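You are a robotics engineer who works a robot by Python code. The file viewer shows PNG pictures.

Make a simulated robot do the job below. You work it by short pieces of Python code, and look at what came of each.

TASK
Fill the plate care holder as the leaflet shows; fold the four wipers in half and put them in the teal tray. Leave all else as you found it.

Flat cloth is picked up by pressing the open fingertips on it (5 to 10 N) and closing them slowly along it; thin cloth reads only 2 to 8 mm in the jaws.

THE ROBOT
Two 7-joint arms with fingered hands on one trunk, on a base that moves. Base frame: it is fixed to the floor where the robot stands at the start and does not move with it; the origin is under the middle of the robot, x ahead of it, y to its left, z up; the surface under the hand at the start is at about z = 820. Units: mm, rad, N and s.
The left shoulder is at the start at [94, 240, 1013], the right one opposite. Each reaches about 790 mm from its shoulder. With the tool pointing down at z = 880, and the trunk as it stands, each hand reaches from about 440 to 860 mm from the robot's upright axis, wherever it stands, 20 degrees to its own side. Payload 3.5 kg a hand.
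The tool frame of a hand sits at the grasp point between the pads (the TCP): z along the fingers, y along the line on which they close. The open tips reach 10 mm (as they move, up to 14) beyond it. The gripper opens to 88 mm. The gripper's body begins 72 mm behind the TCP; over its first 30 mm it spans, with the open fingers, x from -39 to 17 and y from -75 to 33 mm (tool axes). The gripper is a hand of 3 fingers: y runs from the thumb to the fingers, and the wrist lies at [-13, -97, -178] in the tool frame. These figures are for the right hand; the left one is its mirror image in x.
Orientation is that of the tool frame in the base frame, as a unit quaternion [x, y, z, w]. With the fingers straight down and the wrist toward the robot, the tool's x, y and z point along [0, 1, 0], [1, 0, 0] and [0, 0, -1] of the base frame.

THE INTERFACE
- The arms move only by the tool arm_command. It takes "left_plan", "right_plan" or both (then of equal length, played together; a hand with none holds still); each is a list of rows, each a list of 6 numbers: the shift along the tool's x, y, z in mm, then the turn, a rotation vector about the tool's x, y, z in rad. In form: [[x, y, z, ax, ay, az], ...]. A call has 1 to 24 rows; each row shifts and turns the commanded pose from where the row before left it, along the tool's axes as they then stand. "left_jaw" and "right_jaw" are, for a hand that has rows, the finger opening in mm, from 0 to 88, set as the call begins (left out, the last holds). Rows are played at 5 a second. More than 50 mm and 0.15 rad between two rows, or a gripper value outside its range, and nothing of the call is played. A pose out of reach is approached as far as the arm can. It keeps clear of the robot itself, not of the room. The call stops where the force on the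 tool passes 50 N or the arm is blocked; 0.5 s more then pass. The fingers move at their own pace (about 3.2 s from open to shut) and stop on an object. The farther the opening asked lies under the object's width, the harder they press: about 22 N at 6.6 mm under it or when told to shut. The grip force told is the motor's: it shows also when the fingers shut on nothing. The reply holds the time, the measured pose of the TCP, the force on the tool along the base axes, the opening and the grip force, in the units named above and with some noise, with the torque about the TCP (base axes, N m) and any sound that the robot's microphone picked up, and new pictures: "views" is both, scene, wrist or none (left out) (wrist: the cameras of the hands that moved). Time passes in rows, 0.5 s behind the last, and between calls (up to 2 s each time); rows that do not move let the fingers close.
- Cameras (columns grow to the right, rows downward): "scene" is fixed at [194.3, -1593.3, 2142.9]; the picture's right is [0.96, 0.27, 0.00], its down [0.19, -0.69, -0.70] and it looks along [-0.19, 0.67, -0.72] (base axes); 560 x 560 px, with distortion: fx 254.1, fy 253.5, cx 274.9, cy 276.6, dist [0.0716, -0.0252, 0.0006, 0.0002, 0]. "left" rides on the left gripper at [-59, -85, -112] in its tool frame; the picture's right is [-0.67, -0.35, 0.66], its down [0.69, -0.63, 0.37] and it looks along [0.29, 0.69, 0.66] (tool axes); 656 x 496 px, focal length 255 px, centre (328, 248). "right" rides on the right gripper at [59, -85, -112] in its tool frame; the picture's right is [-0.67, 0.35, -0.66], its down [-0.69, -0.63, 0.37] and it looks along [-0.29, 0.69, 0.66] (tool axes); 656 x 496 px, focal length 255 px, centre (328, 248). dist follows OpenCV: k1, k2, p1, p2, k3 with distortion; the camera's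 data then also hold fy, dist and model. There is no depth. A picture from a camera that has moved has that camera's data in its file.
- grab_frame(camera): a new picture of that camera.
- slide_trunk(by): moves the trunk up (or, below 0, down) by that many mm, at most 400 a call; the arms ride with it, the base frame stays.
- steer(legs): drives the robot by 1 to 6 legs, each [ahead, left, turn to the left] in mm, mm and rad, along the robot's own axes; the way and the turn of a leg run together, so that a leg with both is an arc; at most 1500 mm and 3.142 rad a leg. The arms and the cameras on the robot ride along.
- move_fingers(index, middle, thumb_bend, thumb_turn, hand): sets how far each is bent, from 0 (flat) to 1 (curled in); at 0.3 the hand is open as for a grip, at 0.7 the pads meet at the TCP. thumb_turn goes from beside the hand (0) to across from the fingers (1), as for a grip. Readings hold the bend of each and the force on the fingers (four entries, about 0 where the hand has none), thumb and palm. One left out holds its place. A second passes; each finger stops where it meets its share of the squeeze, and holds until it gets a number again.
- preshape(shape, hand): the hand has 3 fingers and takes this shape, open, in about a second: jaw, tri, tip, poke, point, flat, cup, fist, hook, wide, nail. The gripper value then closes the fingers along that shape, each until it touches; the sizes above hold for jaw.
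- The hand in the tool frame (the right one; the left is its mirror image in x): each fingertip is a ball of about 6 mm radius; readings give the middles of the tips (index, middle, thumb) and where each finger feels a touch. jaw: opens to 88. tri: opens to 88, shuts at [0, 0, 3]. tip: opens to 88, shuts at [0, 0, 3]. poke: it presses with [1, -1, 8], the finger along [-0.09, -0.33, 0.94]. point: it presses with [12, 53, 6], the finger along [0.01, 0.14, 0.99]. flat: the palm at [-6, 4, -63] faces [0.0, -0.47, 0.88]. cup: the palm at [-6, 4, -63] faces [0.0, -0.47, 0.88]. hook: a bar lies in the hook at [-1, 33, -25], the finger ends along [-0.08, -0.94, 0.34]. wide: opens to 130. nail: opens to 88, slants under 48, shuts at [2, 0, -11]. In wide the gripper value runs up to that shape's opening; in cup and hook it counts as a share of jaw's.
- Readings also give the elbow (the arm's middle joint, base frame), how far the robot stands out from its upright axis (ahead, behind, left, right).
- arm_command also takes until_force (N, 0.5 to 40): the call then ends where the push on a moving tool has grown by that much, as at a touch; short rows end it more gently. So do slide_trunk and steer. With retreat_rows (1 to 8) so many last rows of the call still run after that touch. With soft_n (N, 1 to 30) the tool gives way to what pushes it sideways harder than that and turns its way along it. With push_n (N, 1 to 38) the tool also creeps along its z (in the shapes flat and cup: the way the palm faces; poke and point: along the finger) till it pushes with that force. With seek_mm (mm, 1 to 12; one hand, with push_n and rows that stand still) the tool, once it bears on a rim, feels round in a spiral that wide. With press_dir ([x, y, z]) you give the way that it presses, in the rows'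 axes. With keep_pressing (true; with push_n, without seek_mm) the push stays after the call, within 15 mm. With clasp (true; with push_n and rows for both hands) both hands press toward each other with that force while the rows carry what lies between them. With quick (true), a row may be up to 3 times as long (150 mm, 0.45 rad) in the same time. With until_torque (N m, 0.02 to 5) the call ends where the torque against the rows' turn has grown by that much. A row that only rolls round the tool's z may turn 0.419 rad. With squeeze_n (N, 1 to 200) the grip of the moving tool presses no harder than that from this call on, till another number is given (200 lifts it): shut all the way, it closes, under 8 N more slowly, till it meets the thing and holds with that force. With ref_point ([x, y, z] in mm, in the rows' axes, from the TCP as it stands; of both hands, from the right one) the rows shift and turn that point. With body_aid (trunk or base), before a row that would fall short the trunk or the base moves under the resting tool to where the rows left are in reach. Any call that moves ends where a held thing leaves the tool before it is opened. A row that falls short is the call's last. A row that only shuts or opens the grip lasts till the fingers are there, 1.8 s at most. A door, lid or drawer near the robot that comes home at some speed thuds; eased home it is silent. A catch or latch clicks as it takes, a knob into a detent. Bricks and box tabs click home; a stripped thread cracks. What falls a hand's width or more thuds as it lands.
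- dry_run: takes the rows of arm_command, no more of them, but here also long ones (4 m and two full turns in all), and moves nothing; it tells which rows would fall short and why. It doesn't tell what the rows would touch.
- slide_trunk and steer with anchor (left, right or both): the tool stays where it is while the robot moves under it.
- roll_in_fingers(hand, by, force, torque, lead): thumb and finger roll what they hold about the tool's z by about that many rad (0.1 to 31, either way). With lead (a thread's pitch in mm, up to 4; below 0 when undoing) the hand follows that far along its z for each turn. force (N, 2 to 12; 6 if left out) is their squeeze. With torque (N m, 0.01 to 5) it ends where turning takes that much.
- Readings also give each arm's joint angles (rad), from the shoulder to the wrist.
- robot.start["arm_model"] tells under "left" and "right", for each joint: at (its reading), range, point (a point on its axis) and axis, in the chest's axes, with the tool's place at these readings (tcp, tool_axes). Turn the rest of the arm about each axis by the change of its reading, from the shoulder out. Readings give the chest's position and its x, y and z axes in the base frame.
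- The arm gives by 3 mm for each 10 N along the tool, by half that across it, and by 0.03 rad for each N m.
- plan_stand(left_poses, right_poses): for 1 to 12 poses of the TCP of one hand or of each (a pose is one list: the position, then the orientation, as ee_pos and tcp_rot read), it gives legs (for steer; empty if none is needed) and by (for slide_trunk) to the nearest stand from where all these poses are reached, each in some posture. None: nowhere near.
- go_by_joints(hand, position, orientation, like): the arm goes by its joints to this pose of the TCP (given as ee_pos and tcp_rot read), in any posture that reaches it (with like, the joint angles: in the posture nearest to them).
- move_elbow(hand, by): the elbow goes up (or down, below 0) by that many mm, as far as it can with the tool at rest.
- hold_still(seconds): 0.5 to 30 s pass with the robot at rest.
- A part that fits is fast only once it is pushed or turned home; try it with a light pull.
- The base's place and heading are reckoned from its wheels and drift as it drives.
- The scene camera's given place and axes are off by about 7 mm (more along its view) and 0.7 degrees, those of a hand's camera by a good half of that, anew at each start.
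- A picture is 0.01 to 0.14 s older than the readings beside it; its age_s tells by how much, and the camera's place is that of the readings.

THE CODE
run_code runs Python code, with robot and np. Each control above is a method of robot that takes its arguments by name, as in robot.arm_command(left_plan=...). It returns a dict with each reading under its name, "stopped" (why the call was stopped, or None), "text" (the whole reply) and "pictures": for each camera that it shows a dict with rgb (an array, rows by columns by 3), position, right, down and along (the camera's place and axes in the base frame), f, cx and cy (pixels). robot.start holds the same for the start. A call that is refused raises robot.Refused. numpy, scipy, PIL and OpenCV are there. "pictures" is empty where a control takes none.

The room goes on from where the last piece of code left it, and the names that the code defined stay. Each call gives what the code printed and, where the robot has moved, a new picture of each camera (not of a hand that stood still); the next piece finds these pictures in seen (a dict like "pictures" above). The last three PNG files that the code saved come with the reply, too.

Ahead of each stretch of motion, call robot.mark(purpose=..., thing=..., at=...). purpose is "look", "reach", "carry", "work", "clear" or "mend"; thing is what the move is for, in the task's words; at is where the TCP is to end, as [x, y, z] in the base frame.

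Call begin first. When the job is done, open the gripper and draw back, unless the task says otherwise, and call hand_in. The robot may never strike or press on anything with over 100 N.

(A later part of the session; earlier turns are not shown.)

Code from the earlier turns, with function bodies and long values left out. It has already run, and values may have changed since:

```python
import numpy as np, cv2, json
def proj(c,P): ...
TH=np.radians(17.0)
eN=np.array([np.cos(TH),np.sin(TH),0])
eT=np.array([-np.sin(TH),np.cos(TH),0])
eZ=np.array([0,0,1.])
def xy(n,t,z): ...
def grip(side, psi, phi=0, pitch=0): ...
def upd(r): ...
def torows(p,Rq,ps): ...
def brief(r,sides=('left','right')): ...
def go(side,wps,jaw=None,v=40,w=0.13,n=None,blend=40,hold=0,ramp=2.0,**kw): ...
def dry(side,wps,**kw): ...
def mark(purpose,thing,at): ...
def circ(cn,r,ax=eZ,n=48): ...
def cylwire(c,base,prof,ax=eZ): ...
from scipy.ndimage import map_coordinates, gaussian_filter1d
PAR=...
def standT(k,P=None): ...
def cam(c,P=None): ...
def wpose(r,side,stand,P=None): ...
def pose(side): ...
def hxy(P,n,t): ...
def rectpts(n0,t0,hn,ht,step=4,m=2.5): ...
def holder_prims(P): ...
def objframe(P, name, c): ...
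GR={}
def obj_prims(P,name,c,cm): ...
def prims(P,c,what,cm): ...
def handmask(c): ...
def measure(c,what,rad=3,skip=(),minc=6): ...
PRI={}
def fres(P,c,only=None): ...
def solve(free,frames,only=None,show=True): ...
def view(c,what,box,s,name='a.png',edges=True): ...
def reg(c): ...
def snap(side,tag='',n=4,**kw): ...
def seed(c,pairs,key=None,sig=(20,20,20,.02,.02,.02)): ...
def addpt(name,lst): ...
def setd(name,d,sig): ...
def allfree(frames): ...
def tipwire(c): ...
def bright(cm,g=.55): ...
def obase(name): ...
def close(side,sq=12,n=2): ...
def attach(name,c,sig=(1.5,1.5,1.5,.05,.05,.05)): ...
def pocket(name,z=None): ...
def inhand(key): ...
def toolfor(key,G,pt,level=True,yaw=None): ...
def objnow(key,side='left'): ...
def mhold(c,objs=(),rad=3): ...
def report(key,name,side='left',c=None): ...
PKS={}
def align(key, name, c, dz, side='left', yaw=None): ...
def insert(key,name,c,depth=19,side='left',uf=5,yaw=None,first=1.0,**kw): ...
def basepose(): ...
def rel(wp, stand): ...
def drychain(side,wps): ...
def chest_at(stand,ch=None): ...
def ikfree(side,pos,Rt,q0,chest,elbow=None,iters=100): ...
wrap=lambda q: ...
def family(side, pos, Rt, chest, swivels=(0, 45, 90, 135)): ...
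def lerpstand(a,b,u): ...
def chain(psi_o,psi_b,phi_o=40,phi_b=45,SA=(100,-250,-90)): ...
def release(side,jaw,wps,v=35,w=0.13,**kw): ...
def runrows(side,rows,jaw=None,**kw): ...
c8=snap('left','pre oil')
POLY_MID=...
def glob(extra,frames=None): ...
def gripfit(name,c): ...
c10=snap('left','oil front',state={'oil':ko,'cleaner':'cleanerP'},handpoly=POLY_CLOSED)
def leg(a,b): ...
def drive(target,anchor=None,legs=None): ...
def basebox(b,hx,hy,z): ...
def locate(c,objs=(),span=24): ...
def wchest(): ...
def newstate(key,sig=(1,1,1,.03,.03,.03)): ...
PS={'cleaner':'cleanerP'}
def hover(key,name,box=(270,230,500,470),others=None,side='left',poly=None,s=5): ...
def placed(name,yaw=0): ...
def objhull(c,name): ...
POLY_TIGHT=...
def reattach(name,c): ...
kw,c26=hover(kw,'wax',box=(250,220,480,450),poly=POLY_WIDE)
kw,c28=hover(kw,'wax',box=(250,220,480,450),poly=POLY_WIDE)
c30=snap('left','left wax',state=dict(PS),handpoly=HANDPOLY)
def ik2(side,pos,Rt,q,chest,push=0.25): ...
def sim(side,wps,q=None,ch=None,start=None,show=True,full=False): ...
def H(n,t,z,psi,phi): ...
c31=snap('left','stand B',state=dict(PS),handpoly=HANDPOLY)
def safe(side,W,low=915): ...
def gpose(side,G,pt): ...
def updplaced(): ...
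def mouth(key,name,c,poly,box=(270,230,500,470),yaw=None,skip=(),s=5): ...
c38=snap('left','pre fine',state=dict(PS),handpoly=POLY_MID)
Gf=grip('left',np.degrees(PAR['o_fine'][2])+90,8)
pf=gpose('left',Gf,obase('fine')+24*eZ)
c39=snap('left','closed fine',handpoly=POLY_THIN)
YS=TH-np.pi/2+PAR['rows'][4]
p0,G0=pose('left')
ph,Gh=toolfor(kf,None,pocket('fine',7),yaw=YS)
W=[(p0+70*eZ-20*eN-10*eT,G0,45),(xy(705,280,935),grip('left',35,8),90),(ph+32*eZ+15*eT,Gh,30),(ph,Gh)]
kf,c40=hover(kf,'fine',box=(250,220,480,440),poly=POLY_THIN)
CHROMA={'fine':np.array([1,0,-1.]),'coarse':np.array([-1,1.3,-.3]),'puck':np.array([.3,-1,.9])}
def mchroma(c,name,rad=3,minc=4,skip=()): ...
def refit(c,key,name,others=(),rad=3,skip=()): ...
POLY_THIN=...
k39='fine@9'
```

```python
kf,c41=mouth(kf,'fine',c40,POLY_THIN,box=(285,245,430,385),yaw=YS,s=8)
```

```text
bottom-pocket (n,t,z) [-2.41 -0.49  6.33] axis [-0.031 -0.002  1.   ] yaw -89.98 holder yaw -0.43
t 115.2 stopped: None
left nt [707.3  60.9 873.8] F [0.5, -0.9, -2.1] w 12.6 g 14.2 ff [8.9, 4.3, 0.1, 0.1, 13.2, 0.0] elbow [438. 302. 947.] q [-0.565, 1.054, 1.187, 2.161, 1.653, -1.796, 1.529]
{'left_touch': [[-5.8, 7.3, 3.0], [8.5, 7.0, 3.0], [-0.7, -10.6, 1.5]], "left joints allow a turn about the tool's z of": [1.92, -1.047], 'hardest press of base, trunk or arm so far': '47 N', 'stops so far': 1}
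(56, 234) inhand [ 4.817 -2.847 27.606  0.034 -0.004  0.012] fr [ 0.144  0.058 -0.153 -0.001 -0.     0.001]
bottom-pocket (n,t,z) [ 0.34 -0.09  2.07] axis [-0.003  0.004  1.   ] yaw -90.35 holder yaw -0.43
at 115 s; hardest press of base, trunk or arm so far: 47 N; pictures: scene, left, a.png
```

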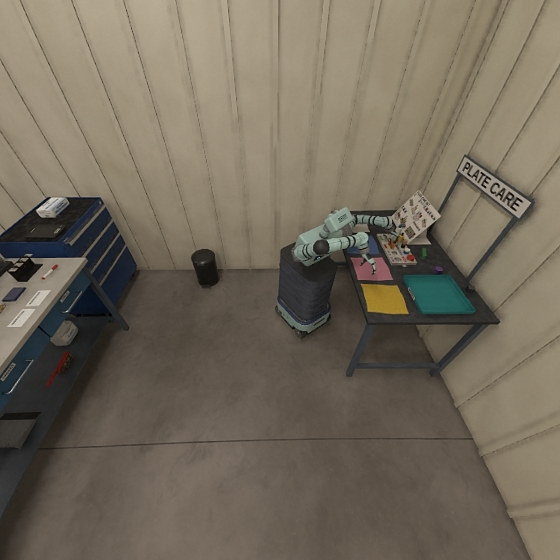

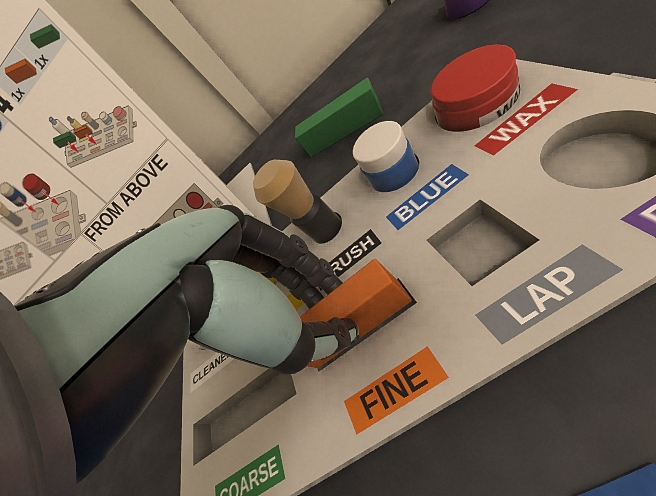

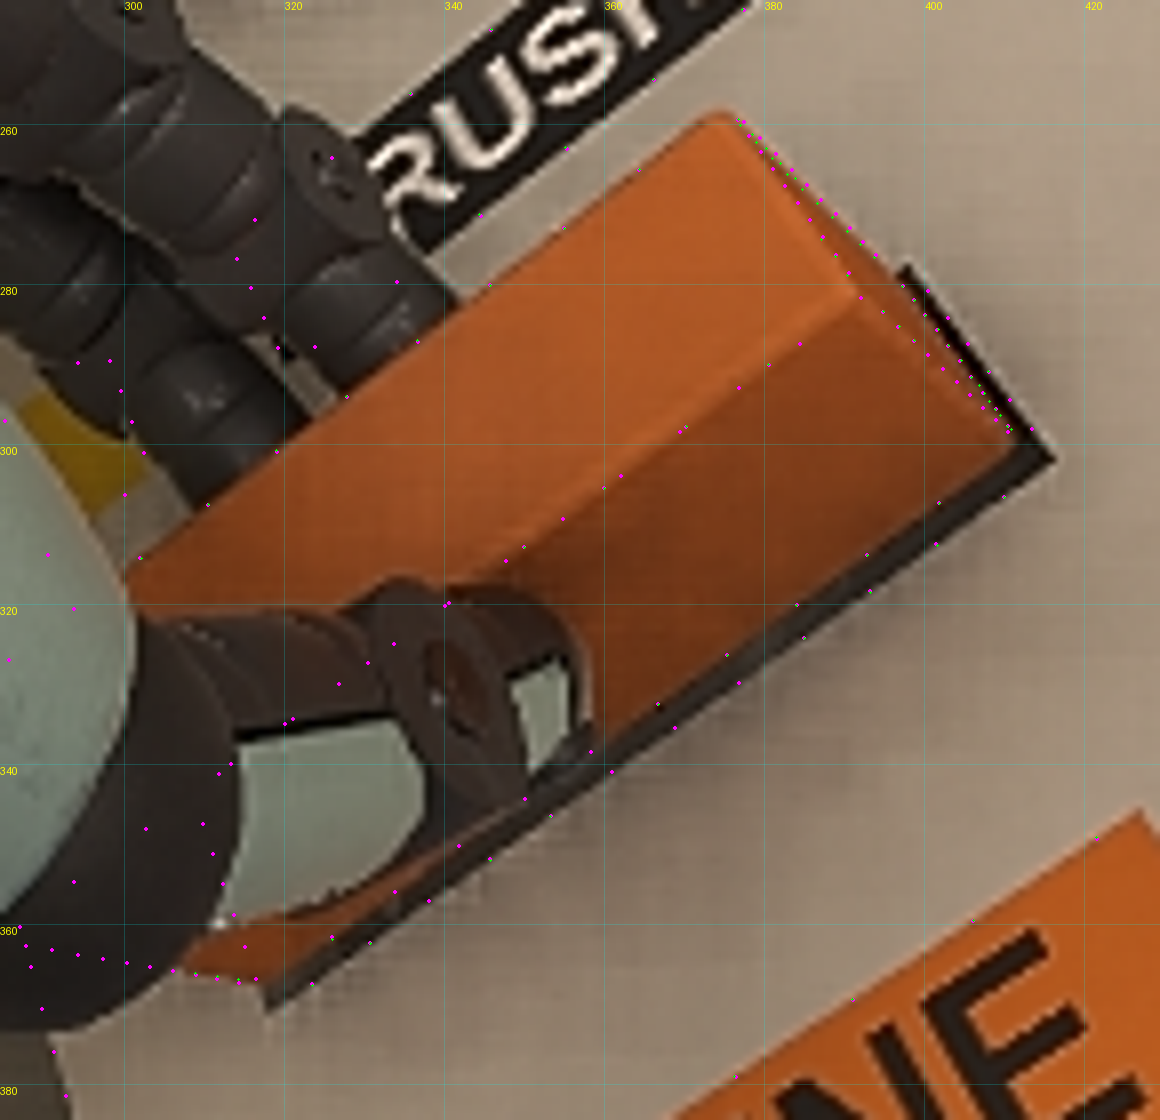

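```python
r=insert(kf,'fine',c41,17,yaw=YS)
c42=snap('left','in fine',state={**PS,'fine':kf},handpoly=POLY_THIN); view(c42,['fine','holder'],(285,245,430,385),6,'a.png')
```

```text
bottom-pocket (n,t,z) [ 0.34 -0.09  2.07] axis [-0.003  0.004  1.   ] yaw -90.35 holder yaw -0.43
t 116.9 stopped: None
left nt [707.   60.8 856.4] F [0.6, -1.6, 1.6] w 12.8 g 13.6 ff [9.5, 4.8, 0.0, 0.0, 13.8, 0.0] elbow [434. 301. 936.] q [-0.546, 1.023, 1.129, 2.168, 1.59, -1.759, 1.508]
{'left_touch': [[-4.5, 6.7, 3.5], [9.4, 6.8, 2.9], [-1.2, -10.8, 1.6]], "left joints allow a turn about the tool's z of": [1.92, -1.047], 'hardest press of base, trunk or arm so far': '47 N', 'stops so far': 1}
depth reached -15.3
at 117 s; hardest press of base, trunk or arm so far: 47 N; pictures: scene, left, a.png
```

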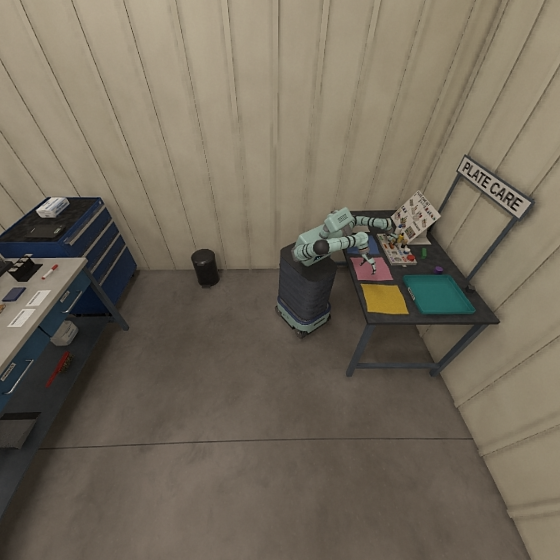

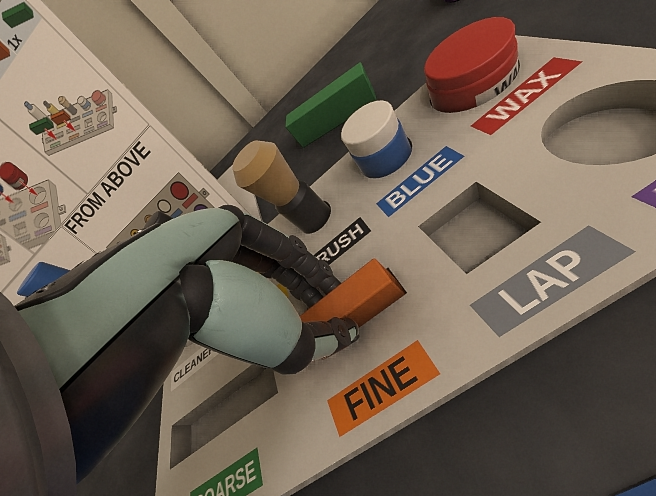

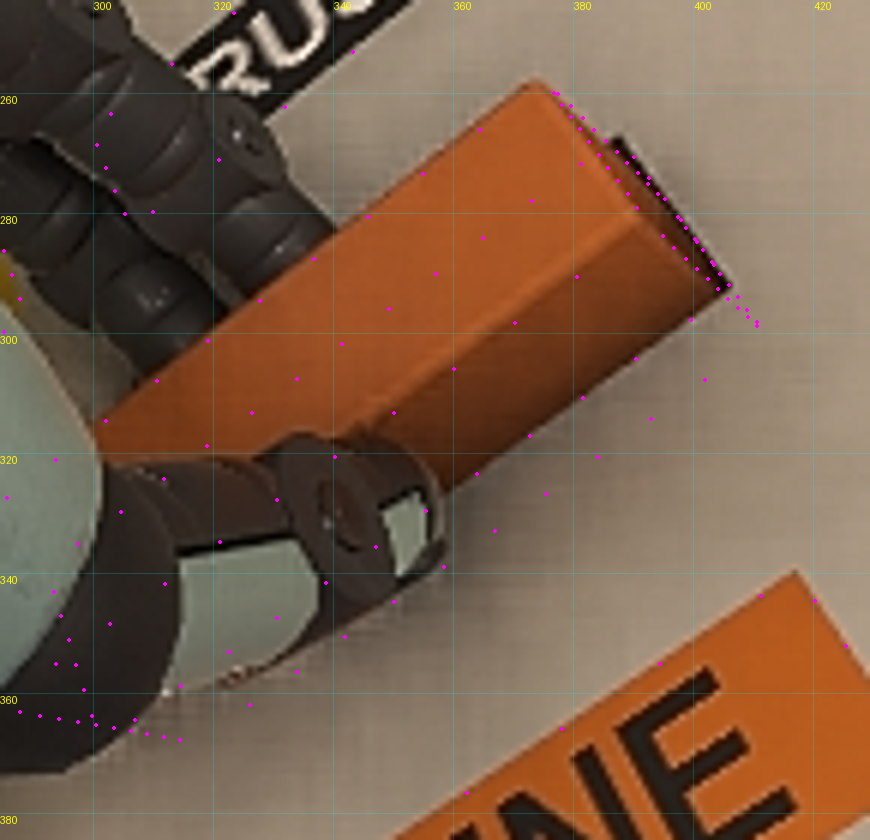

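```python
placed('fine',-np.pi/2)
p0,G0=pose('left'); pr=p0+55*eZ
Gc=grip('left',np.degrees(PAR['o_coarse'][2])-90,8); pc=gpose('left',Gc,obase('coarse')+24*eZ); zc_=Gc.apply(eZ)
W=[(xy(725,-15,950),grip('left',-6,8),50),(xy(860,-40,945),Gc,50),(pc-65*zc_,Gc)]
W2=[(pc,Gc),(pc+75*eZ-10*eT,Gc),(xy(715,-50,925),grip('left',-8,8)),(xy(705,150,905),grip('left',0,8)),(xy(708,166,857),grip('left',0,8))]
sim('left',[(pr,G0)]+W+W2); drychain('left',[(pr,G0)]+W+W2)
```

```text
sim [712.  55. 912.] err 0.0 q [-0.62  1.13  1.3   2.13  1.77 -1.86  1.58] elbow [455. 298. 974.] lowest 948
sim [725. -15. 950.] err 0.0 q [-0.58  1.37  1.28  2.05  1.82 -1.84  1.62] elbow [ 503.  263. 1014.] lowest 982
sim [860. -40. 945.] err 0.1 q [-0.26  1.65  0.81  1.33  1.92 -1.39  0.77] elbow [ 556.  194. 1047.] lowest 1013
sim [935. -30. 916.] err 3.6 q [-0.87  2.12  0.58  0.72  2.84 -0.97  0.06] elbow [ 576.   99. 1109.] lowest 1055
sim [932. -38. 851.] err 9.4 q [-1.13  2.13  0.75  0.8   2.84 -0.76 -0.03] elbow [ 580.   97. 1093.] lowest 1093
sim [932. -48. 926.] err 0.0 q [-0.91  2.11  0.75  0.74  2.69 -1.    0.17] elbow [ 576.   98. 1109.] lowest 1096
sim [715. -50. 925.] err 0.0 q [-0.72  1.45  1.25  2.1   1.72 -1.63  1.66] elbow [ 508.  257. 1042.] lowest 1042
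sim [705. 150. 905.] err 0.0 q [-0.75  0.91  1.43  2.08  1.77 -1.7   1.21] elbow [386. 328. 962.] lowest 962
sim [708. 166. 857.] err 0.0 q [-0.66  0.8   1.31  2.06  1.65 -1.64  1.09] elbow [372. 322. 923.] lowest 923
every row is in reach
left fingertips at the last pose, as now bent (base frame): [[634.0, 367.0, 854.0], [630.0, 381.0, 852.0], [609.0, 364.0, 854.0]]
at 117 s; hardest press of base, trunk or arm so far: 47 N; pictures: scene
```

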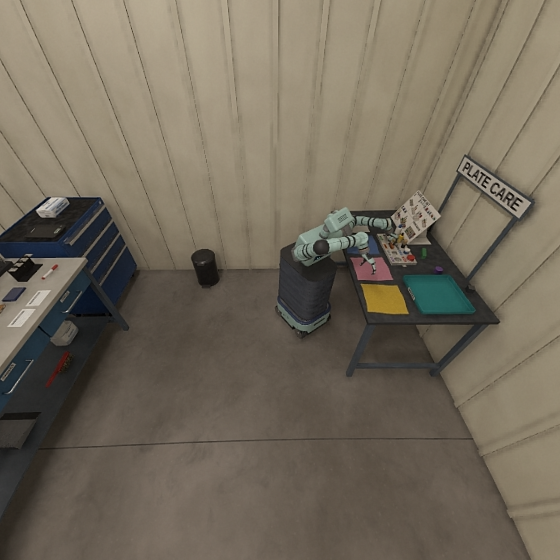

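```python
mark('clear','fine stone',pr)
r=release('left',38,[(pr,G0)],v=30)
c43=snap('left','left fine',state=dict(PS),handpoly=POLY_MID)
mark('reach','coarse stone',pc)
r=go('left',W,v=40,jaw=46)
c44=snap('left','pre coarse',state=dict(PS),handpoly=POLY_MID)
PAR['o_coarse2']=PAR['o_coarse'].copy(); c44['state']['coarse']='coarse2'
for it in range(2): print(mchroma(c44,'coarse',4-2*it)); solve(['o_coarse2'],[c44],only=['coarse'],show=it==1)
print(PAR['o_coarse']); view(c44,['coarse','holder'],(280,230,560,480),4,'a.png')
```

```text
t 119.3 stopped: None
left nt [707.5  60.6 909.9] F [0.0, -1.0, -1.3] w 36.7 g 0.0 ff [0.0, 0.1, 0.0, 0.0, 0.0, 0.0] elbow [447. 302. 970.] q [-0.606, 1.119, 1.293, 2.133, 1.765, -1.864, 1.566]
{"left joints allow a turn about the tool's z of": [1.745, -1.047], 'hardest press of base, trunk or arm so far': '47 N', 'stops so far': 1}
t 122.7 stopped: None
left nt [931.4 -22.7 914.6] F [1.3, 0.5, -0.3] w 44.4 g 0.1 ff [0.0, 0.1, 0.1, 0.0, 0.1, 0.0] elbow [ 571.  107. 1107.] q [-0.864, 2.1, 0.616, 0.724, 2.81, -0.979, 0.072]
{"left joints allow a turn about the tool's z of": [0.0, -1.047], 'hardest press of base, trunk or arm so far': '47 N', 'stops so far': 1}
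45
44
o_coarse2 [930.668 -36.483   1.175] +- [0.095 0.1   0.004]
px med [0.07]
[930.626 -37.044   1.166]
at 123 s; hardest press of base, trunk or arm so far: 47 N; pictures: scene, left, a.png
```

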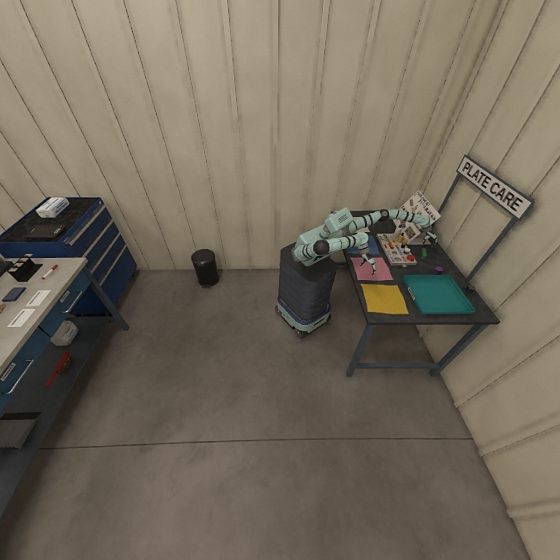

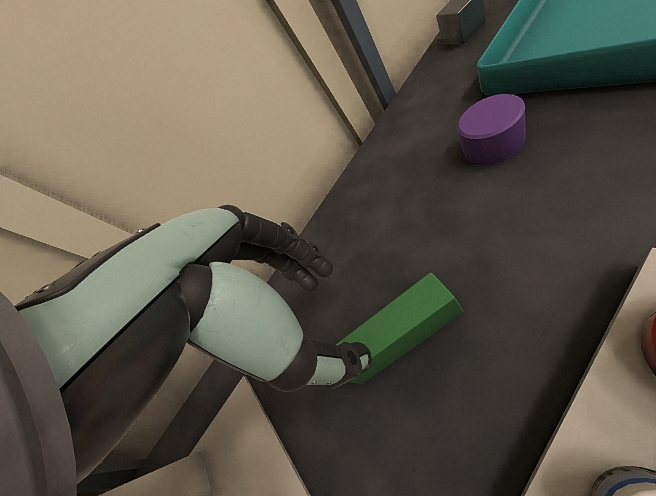

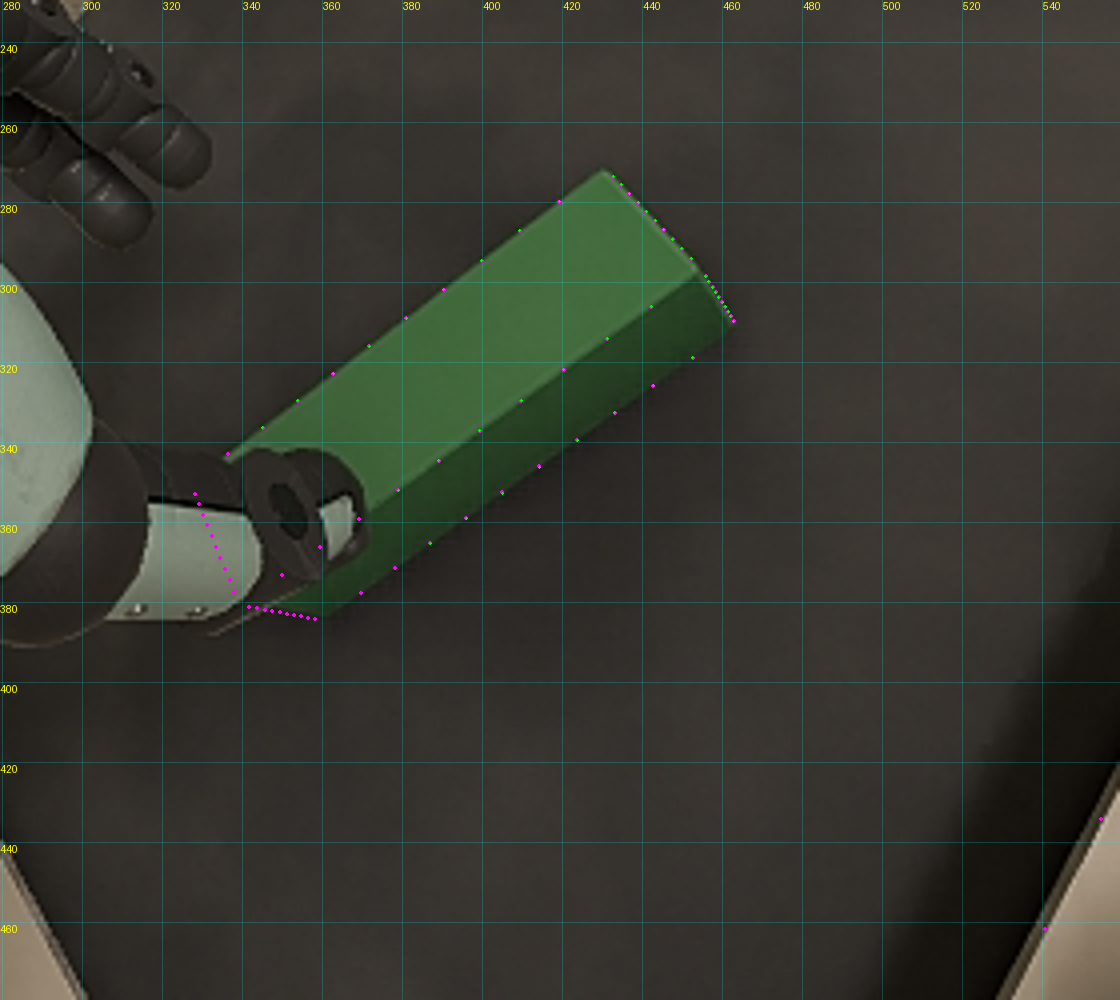

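```python
PAR['o_coarse']=PAR['o_coarse2'].copy()
for phi in(8,0,16):
    Gc=grip('left',np.degrees(PAR['o_coarse'][2])-90,phi); pc=gpose('left',Gc,obase('coarse')+24*eZ)
    print(phi); sim('left',[(pc,Gc)]); dry('left',[(pc,Gc)],v=25)
```

```text
8
sim [932. -38. 851.] err 0.0 q [-1.1   2.11  0.7   0.83  2.84 -0.75 -0.01] elbow [ 581.  100. 1093.] lowest 1093
5 rows: every row is in reach
left fingertips at the last pose, as now bent (base frame): [[925.0, 233.0, 849.0], [926.0, 248.0, 847.0], [867.0, 244.0, 849.0]]
0
sim [932. -38. 851.] err 0.0 q [-0.92  2.12  0.56  0.93  2.54 -0.7   0.18] elbow [ 579.   98. 1103.] lowest 1103
5 rows: every row is in reach
left fingertips at the last pose, as now bent (base frame): [[925.0, 233.0, 848.0], [926.0, 248.0, 848.0], [867.0, 244.0, 849.0]]
16
sim [932. -37. 852.] err 63.8 q [-1.13  2.1   0.9   0.74  2.84 -0.83 -0.11] elbow [ 580.  101. 1094.] lowest 1094
5 rows: left hand would fall short: row 3, 4 (row 3: joint 1, 5 at its end (1 is at the shoulder); short by 11.0 mm and 0.035 rad; another posture of the arm reaches the last pose; with body_aid the robot looks for a place from which the rows are in reach)
left fingertips at the last pose, as now bent (base frame): [[925.0, 234.0, 850.0], [926.0, 248.0, 846.0], [867.0, 244.0, 850.0]]
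at 123 s; hardest press of base, trunk or arm so far: 47 N; pictures: scene
```

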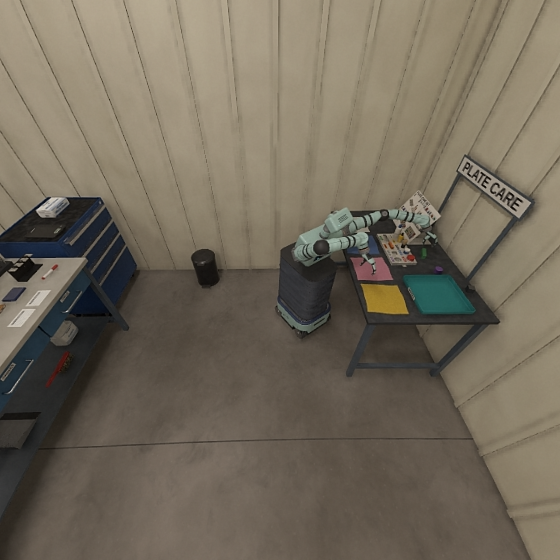

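```python
Gc=grip('left',np.degrees(PAR['o_coarse'][2])-90,1); pc=gpose('left',Gc,obase('coarse')+24*eZ)
r=go('left',[(pc,Gc)],v=25,jaw=44)
r=close('left',16,3)
c45=snap('left','closed coarse',handpoly=POLY_TIGHT)
view(c45,['coarse'],(250,200,470,420),5,'a.png')
```

```text
t 124.7 stopped: None
left nt [927.6 -31.2 851.9] F [1.0, -0.9, -0.6] w 43.9 g 0.1 ff [0.1, 0.0, 0.1, 0.0, 0.0, 0.1] elbow [ 573.  101. 1104.] q [-0.899, 2.128, 0.513, 0.911, 2.616, -0.702, 0.124]
{"left joints allow a turn about the tool's z of": [0.175, -1.222], 'hardest press of base, trunk or arm so far': '47 N', 'stops so far': 1}
t 126.7 stopped: None
left nt [927.7 -31.5 851.2] F [0.8, -0.8, -0.4] w 18.9 g 16.6 ff [9.3, 5.2, 0.1, 0.0, 15.2, 0.0] elbow [ 574.  101. 1104.] q [-0.906, 2.129, 0.515, 0.909, 2.621, -0.698, 0.12]
{'left_mean force': [1.17, -0.96, -0.47], 'left_touch': [[-4.5, 10.8, 2.8], [9.2, 10.9, 3.0], [-0.5, -13.8, 2.4]], 'right_mean force': [1.77, 0.02, -0.47], "left joints allow a turn about the tool's z of": [0.175, -1.222], 'hardest press of base, trunk or arm so far': '47 N', 'stops so far': 1}
[[-5.2, 14.4, 3.0], [9.9, 14.7, 3.3], [0.3, -18.1, 2.0]]
at 127 s; hardest press of base, trunk or arm so far: 47 N; pictures: scene, left, a.png
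```

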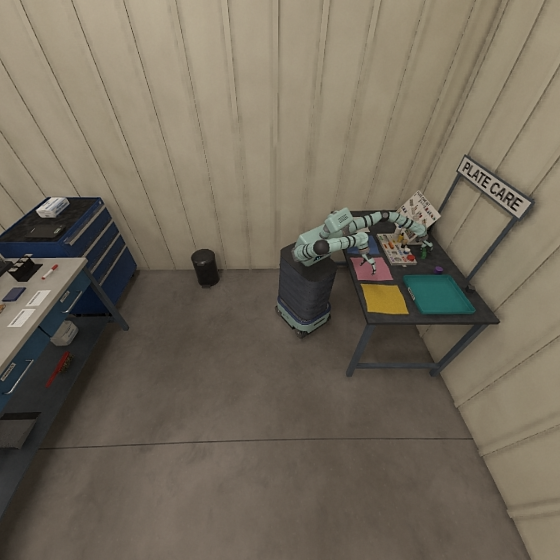

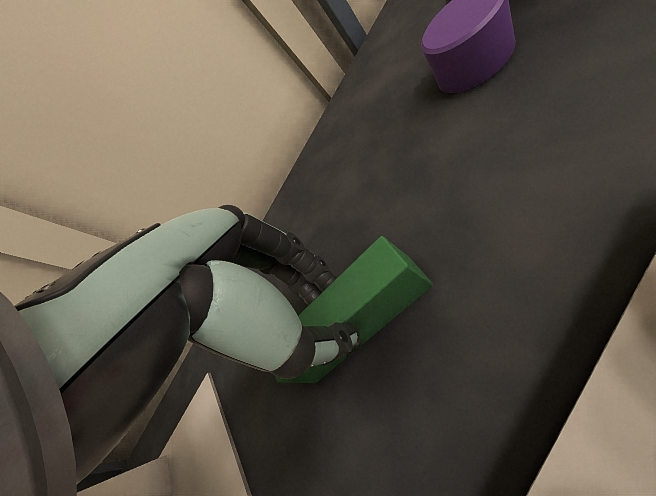

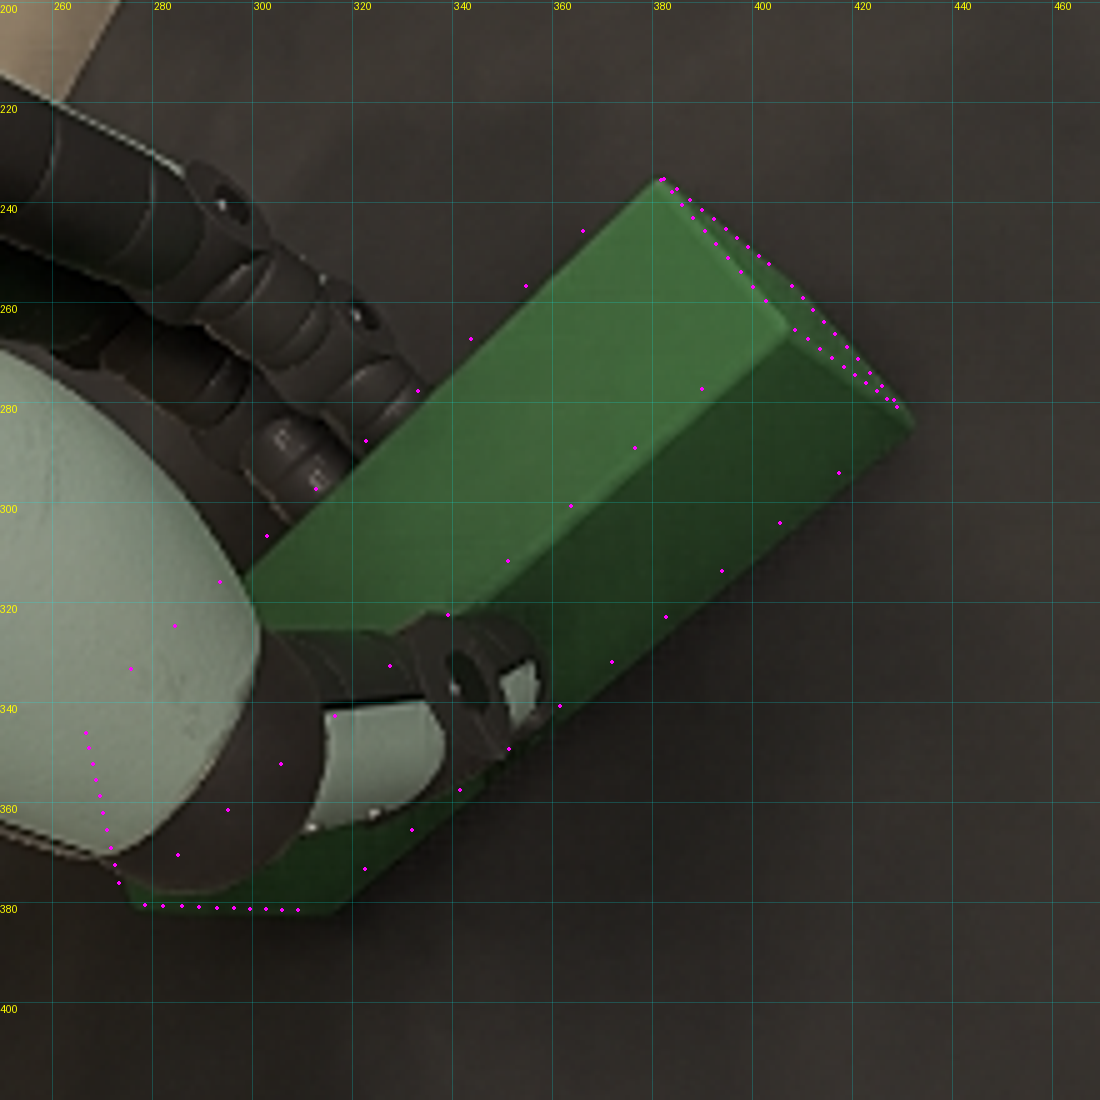

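```python
POLY_C=np.array([(0,290),(60,250),(150,218),(215,200),(250,205),(310,235),(335,270),(320,288),(296,300),(304,322),(340,318),(357,323),(362,343),(348,355),(330,364),(310,368),(300,377),(278,379),(190,350),(80,496),(0,496)],np.int32)
c45['handpoly']=POLY_C
PAR['o_coarseG']=PAR['o_coarse'].copy(); c45['state']={'coarse':'coarseG'}
for it in range(2): mchroma(c45,'coarse',4-2*it,minc=2); solve(['o_coarseG'],[c45],only=['coarse'],show=False)
kc=reattach('coarse',c45); PRI['o_'+kc]=(PAR['o_'+kc].copy(),np.array([1,1,.5,.04,.04,.04])); c45['state']={'coarse':kc}
for c in(c30,c26,c28,c10,c44): mchroma(c,'coarse',2,minc=2)
c44['state']['coarse']='coarse2'
solve(['o_'+kc,'d_coarse','o_coarse2','o_coarse'],[c45,c44,c30,c26,c28,c10],only=['coarse'])
YC=TH+np.pi/2+PAR['rows'][4]
p0,G0=pose('left'); ph,Gh=toolfor(kc,None,pocket('coarse',7),yaw=YC)
W=[(p0+76*eZ-14*eT-10*eN,G0,40),(xy(705,-52,926),grip('left',-6,1),55),(ph+30*eZ-25*eT-3*eN,Gh,30),(ph,Gh)]
safe('left',W+[(ph-22*eZ,Gh)],low=912)
mark('carry','coarse stone',ph-22*eZ)
r=go('left',W,v=36)
kc,c46=hover(kc,'coarse',box=(260,215,450,400),poly=POLY_C,s=6)
```

```text
o_coarse@1 [ 2.073 -3.    27.952  0.001  0.007  0.   ] +- [0.141 0.22  0.35  0.007 0.004 0.004]
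d_coarse [49.923 12.301 31.902] +- [0.076 0.058 0.12 ]
o_coarse2 [930.762 -36.316   1.176] +- [0.106 0.124 0.004]
o_coarse [930.715 -36.933   1.165] +- [0.122 0.073 0.002]
px med [0.24, 0.07, 0.12, 0.12, 0.14, 0.2]
elbow lowest 872 err 0.2 q [-0.4   0.79  1.32  2.1   1.62 -2.04  1.17] | every row is in reach
Traceback (most recent call last):
  File "code73", line 13, in <module>
    safe('left',W+[(ph-22*eZ,Gh)],low=912)
    ~~~~^^^^^^^^^^^^^^^^^^^^^^^^^^^^^^^^^^
  File "code58", line 7, in safe
    print('elbow lowest',round(SIM['low']),'err',round(SIM['err'],1),'q',SIM['q'].round(2),'|',d); assert SIM['low']>=low and 'every row' in d
                                                                                                          ^^^^^^^^^^^^^^^^^^^^^^^^^^^^^^^^^^^^
AssertionError
at 127 s; hardest press of base, trunk or arm so far: 47 N; pictures: scene
```

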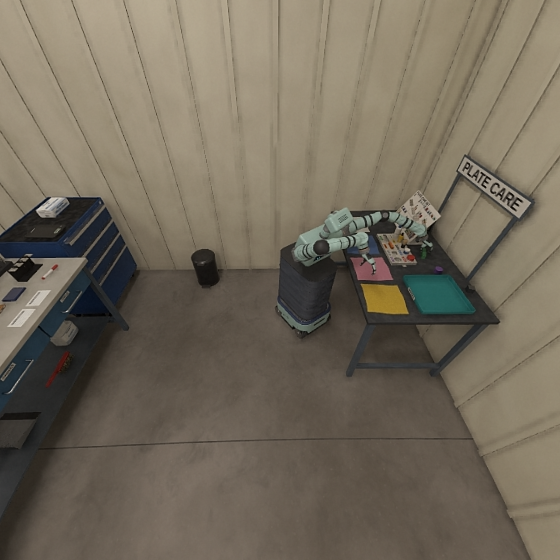

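```python
_=sim('left',W+[(ph-22*eZ,Gh)])
print('other path')
W=[(p0+76*eZ-14*eT-10*eN,G0,40),(xy(850,-50,928),grip('left',-22,1),55),(xy(705,-50,926),grip('left',-15,1),55),(ph+30*eZ-25*eT-3*eN,Gh,30),(ph,Gh)]
_=sim('left',W+[(ph-22*eZ,Gh)])
```

```text
sim [922. -53. 927.] err 0.0 q [-0.54  2.08  0.47  0.95  2.37 -0.97  0.37] elbow [ 571.  111. 1120.] lowest 1108
sim [705. -52. 926.] err 0.0 q [-0.5   1.49  1.12  2.15  1.8  -1.96  1.83] elbow [ 529.  236. 1025.] lowest 1022
sim [709. 139. 909.] err 0.0 q [-0.52  0.96  1.4   2.11  1.79 -2.09  1.36] elbow [427. 302. 925.] lowest 925
sim [712. 164. 879.] err 0.0 q [-0.45  0.85  1.37  2.09  1.69 -2.06  1.21] elbow [412. 296. 891.] lowest 891
sim [712. 164. 857.] err 0.0 q [-0.4   0.79  1.32  2.1   1.62 -2.04  1.17] elbow [405. 289. 872.] lowest 872
other path
sim [922. -53. 927.] err 0.0 q [-0.54  2.08  0.47  0.95  2.37 -0.97  0.37] elbow [ 571.  111. 1120.] lowest 1108
sim [850. -50. 928.] err 0.0 q [-0.27  1.66  0.78  1.47  1.78 -1.42  0.91] elbow [ 558.  193. 1045.] lowest 1045
sim [705. -50. 926.] err 0.0 q [-0.51  1.43  1.15  2.14  1.79 -1.85  1.59] elbow [ 521.  246. 1015.] lowest 1015
sim [709. 139. 909.] err 0.0 q [-0.59  0.97  1.4   2.11  1.77 -2.    1.34] elbow [421. 310. 940.] lowest 940
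sim [712. 164. 879.] err 0.0 q [-0.53  0.86  1.36  2.09  1.68 -1.97  1.2 ] elbow [405. 306. 908.] lowest 908
sim [712. 164. 857.] err 0.0 q [-0.48  0.81  1.31  2.1   1.61 -1.94  1.17] elbow [399. 300. 889.] lowest 889
at 127 s; hardest press of base, trunk or arm so far: 47 N; pictures: none, as the robot has not moved
```

```python
W1=[(p0+76*eZ-14*eT-10*eN,G0,40),(xy(760,-52,926),grip('left',-14,1),50),(xy(706,20,922),grip('left',-8,1))]
safe('left',W1)
mark('carry','coarse stone',ph-22*eZ)
r=go('left',W1,v=36)
r=upd(robot.move_elbow(hand='left',by=60)); brief(r,('left',))
W=[(ph+30*eZ-25*eT-3*eN,Gh,30),(ph,Gh)]
safe('left',W+[(ph-22*eZ,Gh)],low=912)
r=go('left',W,v=36)
kc,c46=hover(kc,'coarse',box=(260,215,450,400),poly=POLY_C,s=6)
```

```text
elbow lowest 982 err 0.2 q [-0.54  1.24  1.26  2.17  1.8  -1.97  1.57] | every row is in reach
t 129.6 stopped: None
left nt [700.3  24.9 922.3] F [0.9, -0.6, -3.0] w 18.9 g 16.1 ff [9.5, 5.2, 0.0, 0.0, 14.7, 0.0] elbow [474. 285. 990.] q [-0.593, 1.244, 1.283, 2.173, 1.796, -1.932, 1.56]
{'left_touch': [[-4.8, 11.3, 3.5], [9.3, 10.9, 3.2], [-0.3, -14.5, 2.9]], "left joints allow a turn about the tool's z of": [1.745, -0.873], 'hardest press of base, trunk or arm so far': '47 N', 'stops so far': 1}
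t 130.6 stopped: None
left nt [700.7  25.7 922.6] F [1.5, -1.0, -2.7] w 18.9 g 15.8 ff [9.4, 5.3, 0.0, 0.0, 14.7, 0.0] elbow [ 459.  296. 1044.] q [-0.901, 1.29, 1.407, 2.164, 1.744, -1.663, 1.506]
{'left_touch': [[-4.8, 11.1, 3.0], [9.3, 11.2, 3.3], [0.3, -13.9, 1.0]], 'hardest press of base, trunk or arm so far': '47 N', 'stops so far': 1}
elbow lowest 949 err 0.0 q [-0.73  0.88  1.28  2.09  1.57 -1.65  1.16] | every row is in reach
t 133.0 stopped: None
left nt [707.1 168.9 877.6] F [0.2, 0.0, -3.1] w 18.4 g 16.0 ff [9.8, 4.7, 0.0, 0.0, 14.4, 0.0] elbow [379. 332. 967.] q [-0.778, 0.911, 1.34, 2.073, 1.635, -1.658, 1.168]
{'left_touch': [[-6.7, 11.2, 2.2], [8.9, 9.7, 4.3], [-0.7, -13.7, 2.6]], "left joints allow a turn about the tool's z of": [1.745, -1.222], 'hardest press of base, trunk or arm so far': '47 N', 'stops so far': 1}
(69, 116) inhand [ 1.591 -2.764 29.397  0.009  0.028  0.027] fr [-0.024  0.251 -0.162 -0.001 -0.001  0.   ]
bottom-pocket (n,t,z) [ 1.13 -1.52  4.37] axis [0.01  0.023 1.   ] yaw 91.26 holder yaw -0.43
at 133 s; hardest press of base, trunk or arm so far: 47 N; pictures: scene, left, a.png
```

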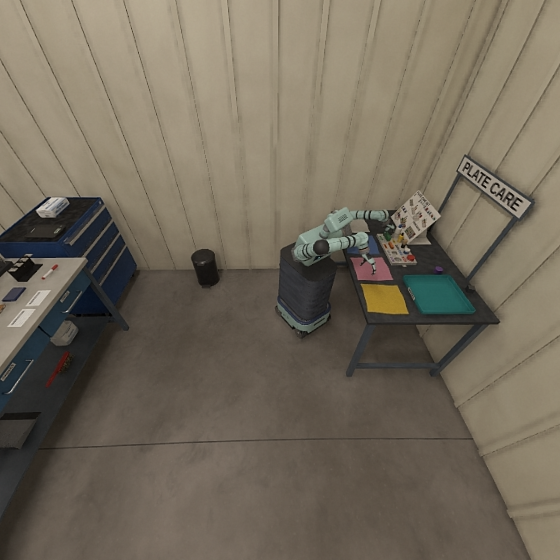

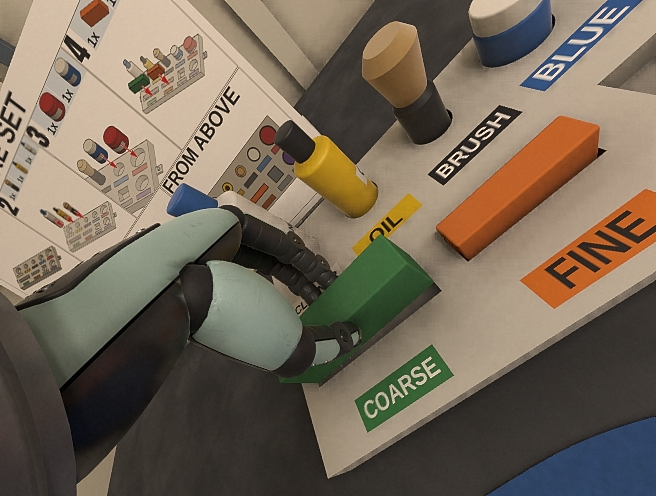

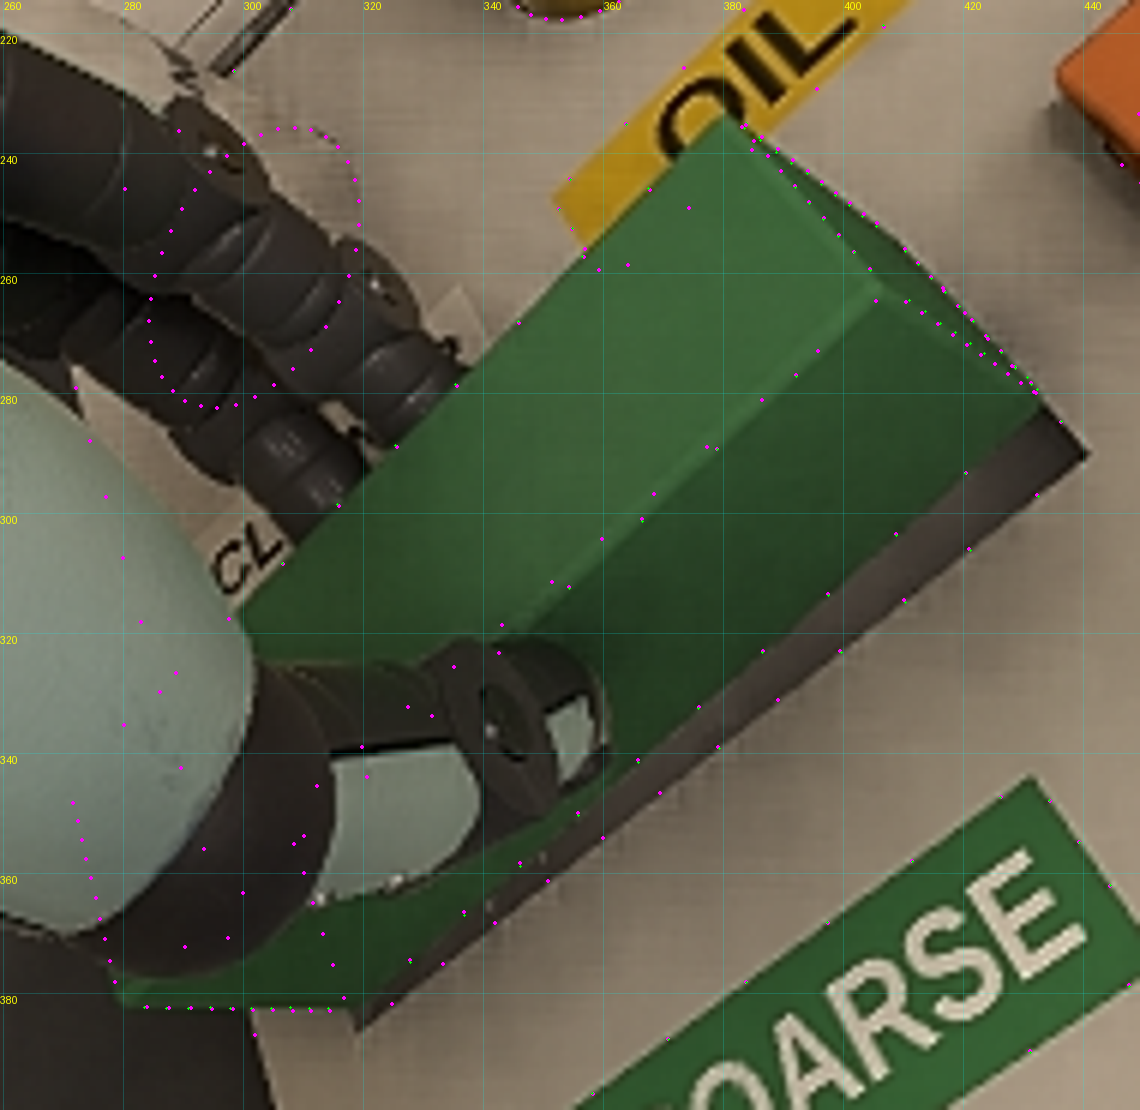

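```python
kc,c47=mouth(kc,'coarse',c46,POLY_C,box=(260,215,450,400),yaw=YC,s=6)
b_,Ro=objnow(kc); dy=np.degrees(np.arctan2(*Ro.apply([1,0,0])[1::-1])-YC)
if np.linalg.norm((PKS['b']-PKS['coarse'])[:2])<1.2 and abs(dy)<.7:
    r=insert(kc,'coarse',c47,17,yaw=YC)
    c48=snap('left','in coarse',state={**PS,'coarse':kc},handpoly=POLY_C); view(c48,['coarse','holder'],(260,215,450,400),5,'b.png')
```

```text
bottom-pocket (n,t,z) [ 1.13 -1.52  4.37] axis [0.01  0.023 1.   ] yaw 91.26 holder yaw -0.43
t 133.9 stopped: None
left nt [705.7 170.  875.9] F [0.4, -0.1, -2.8] w 18.4 g 15.8 ff [9.7, 4.6, 0.0, 0.1, 14.5, 0.1] elbow [376. 331. 964.] q [-0.773, 0.899, 1.335, 2.086, 1.621, -1.651, 1.127]
{'left_touch': [[-6.0, 10.5, 3.5], [8.9, 11.3, 3.4], [-0.7, -13.4, 2.0]], "left joints allow a turn about the tool's z of": [1.745, -1.222], 'hardest press of base, trunk or arm so far': '47 N', 'stops so far': 1}
(68, 120) inhand [ 1.571 -2.729 29.487  0.01   0.029  0.025] fr [ 0.117  0.168  0.008 -0.002 -0.001 -0.   ]
bottom-pocket (n,t,z) [0.17 0.17 2.58] axis [0.    0.005 1.   ] yaw 89.49 holder yaw -0.43
bottom-pocket (n,t,z) [0.17 0.17 2.58] axis [0.    0.005 1.   ] yaw 89.49 holder yaw -0.43
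t 135.7 stopped: None
left nt [705.5 169.6 857.5] F [0.8, -1.5, -0.4] w 18.4 g 16.6 ff [10.1, 4.9, 0.0, 0.0, 15.6, 0.1] elbow [374. 329. 948.] q [-0.731, 0.869, 1.285, 2.096, 1.56, -1.639, 1.115]
{'left_touch': [[-5.6, 11.4, 3.1], [9.5, 10.6, 3.9], [0.1, -13.9, 1.6]], "left joints allow a turn about the tool's z of": [1.92, -1.222], 'hardest press of base, trunk or arm so far': '47 N', 'stops so far': 1}
depth reached -15.8
at 136 s; hardest press of base, trunk or arm so far: 47 N; pictures: scene, left, a.png, b.png
```

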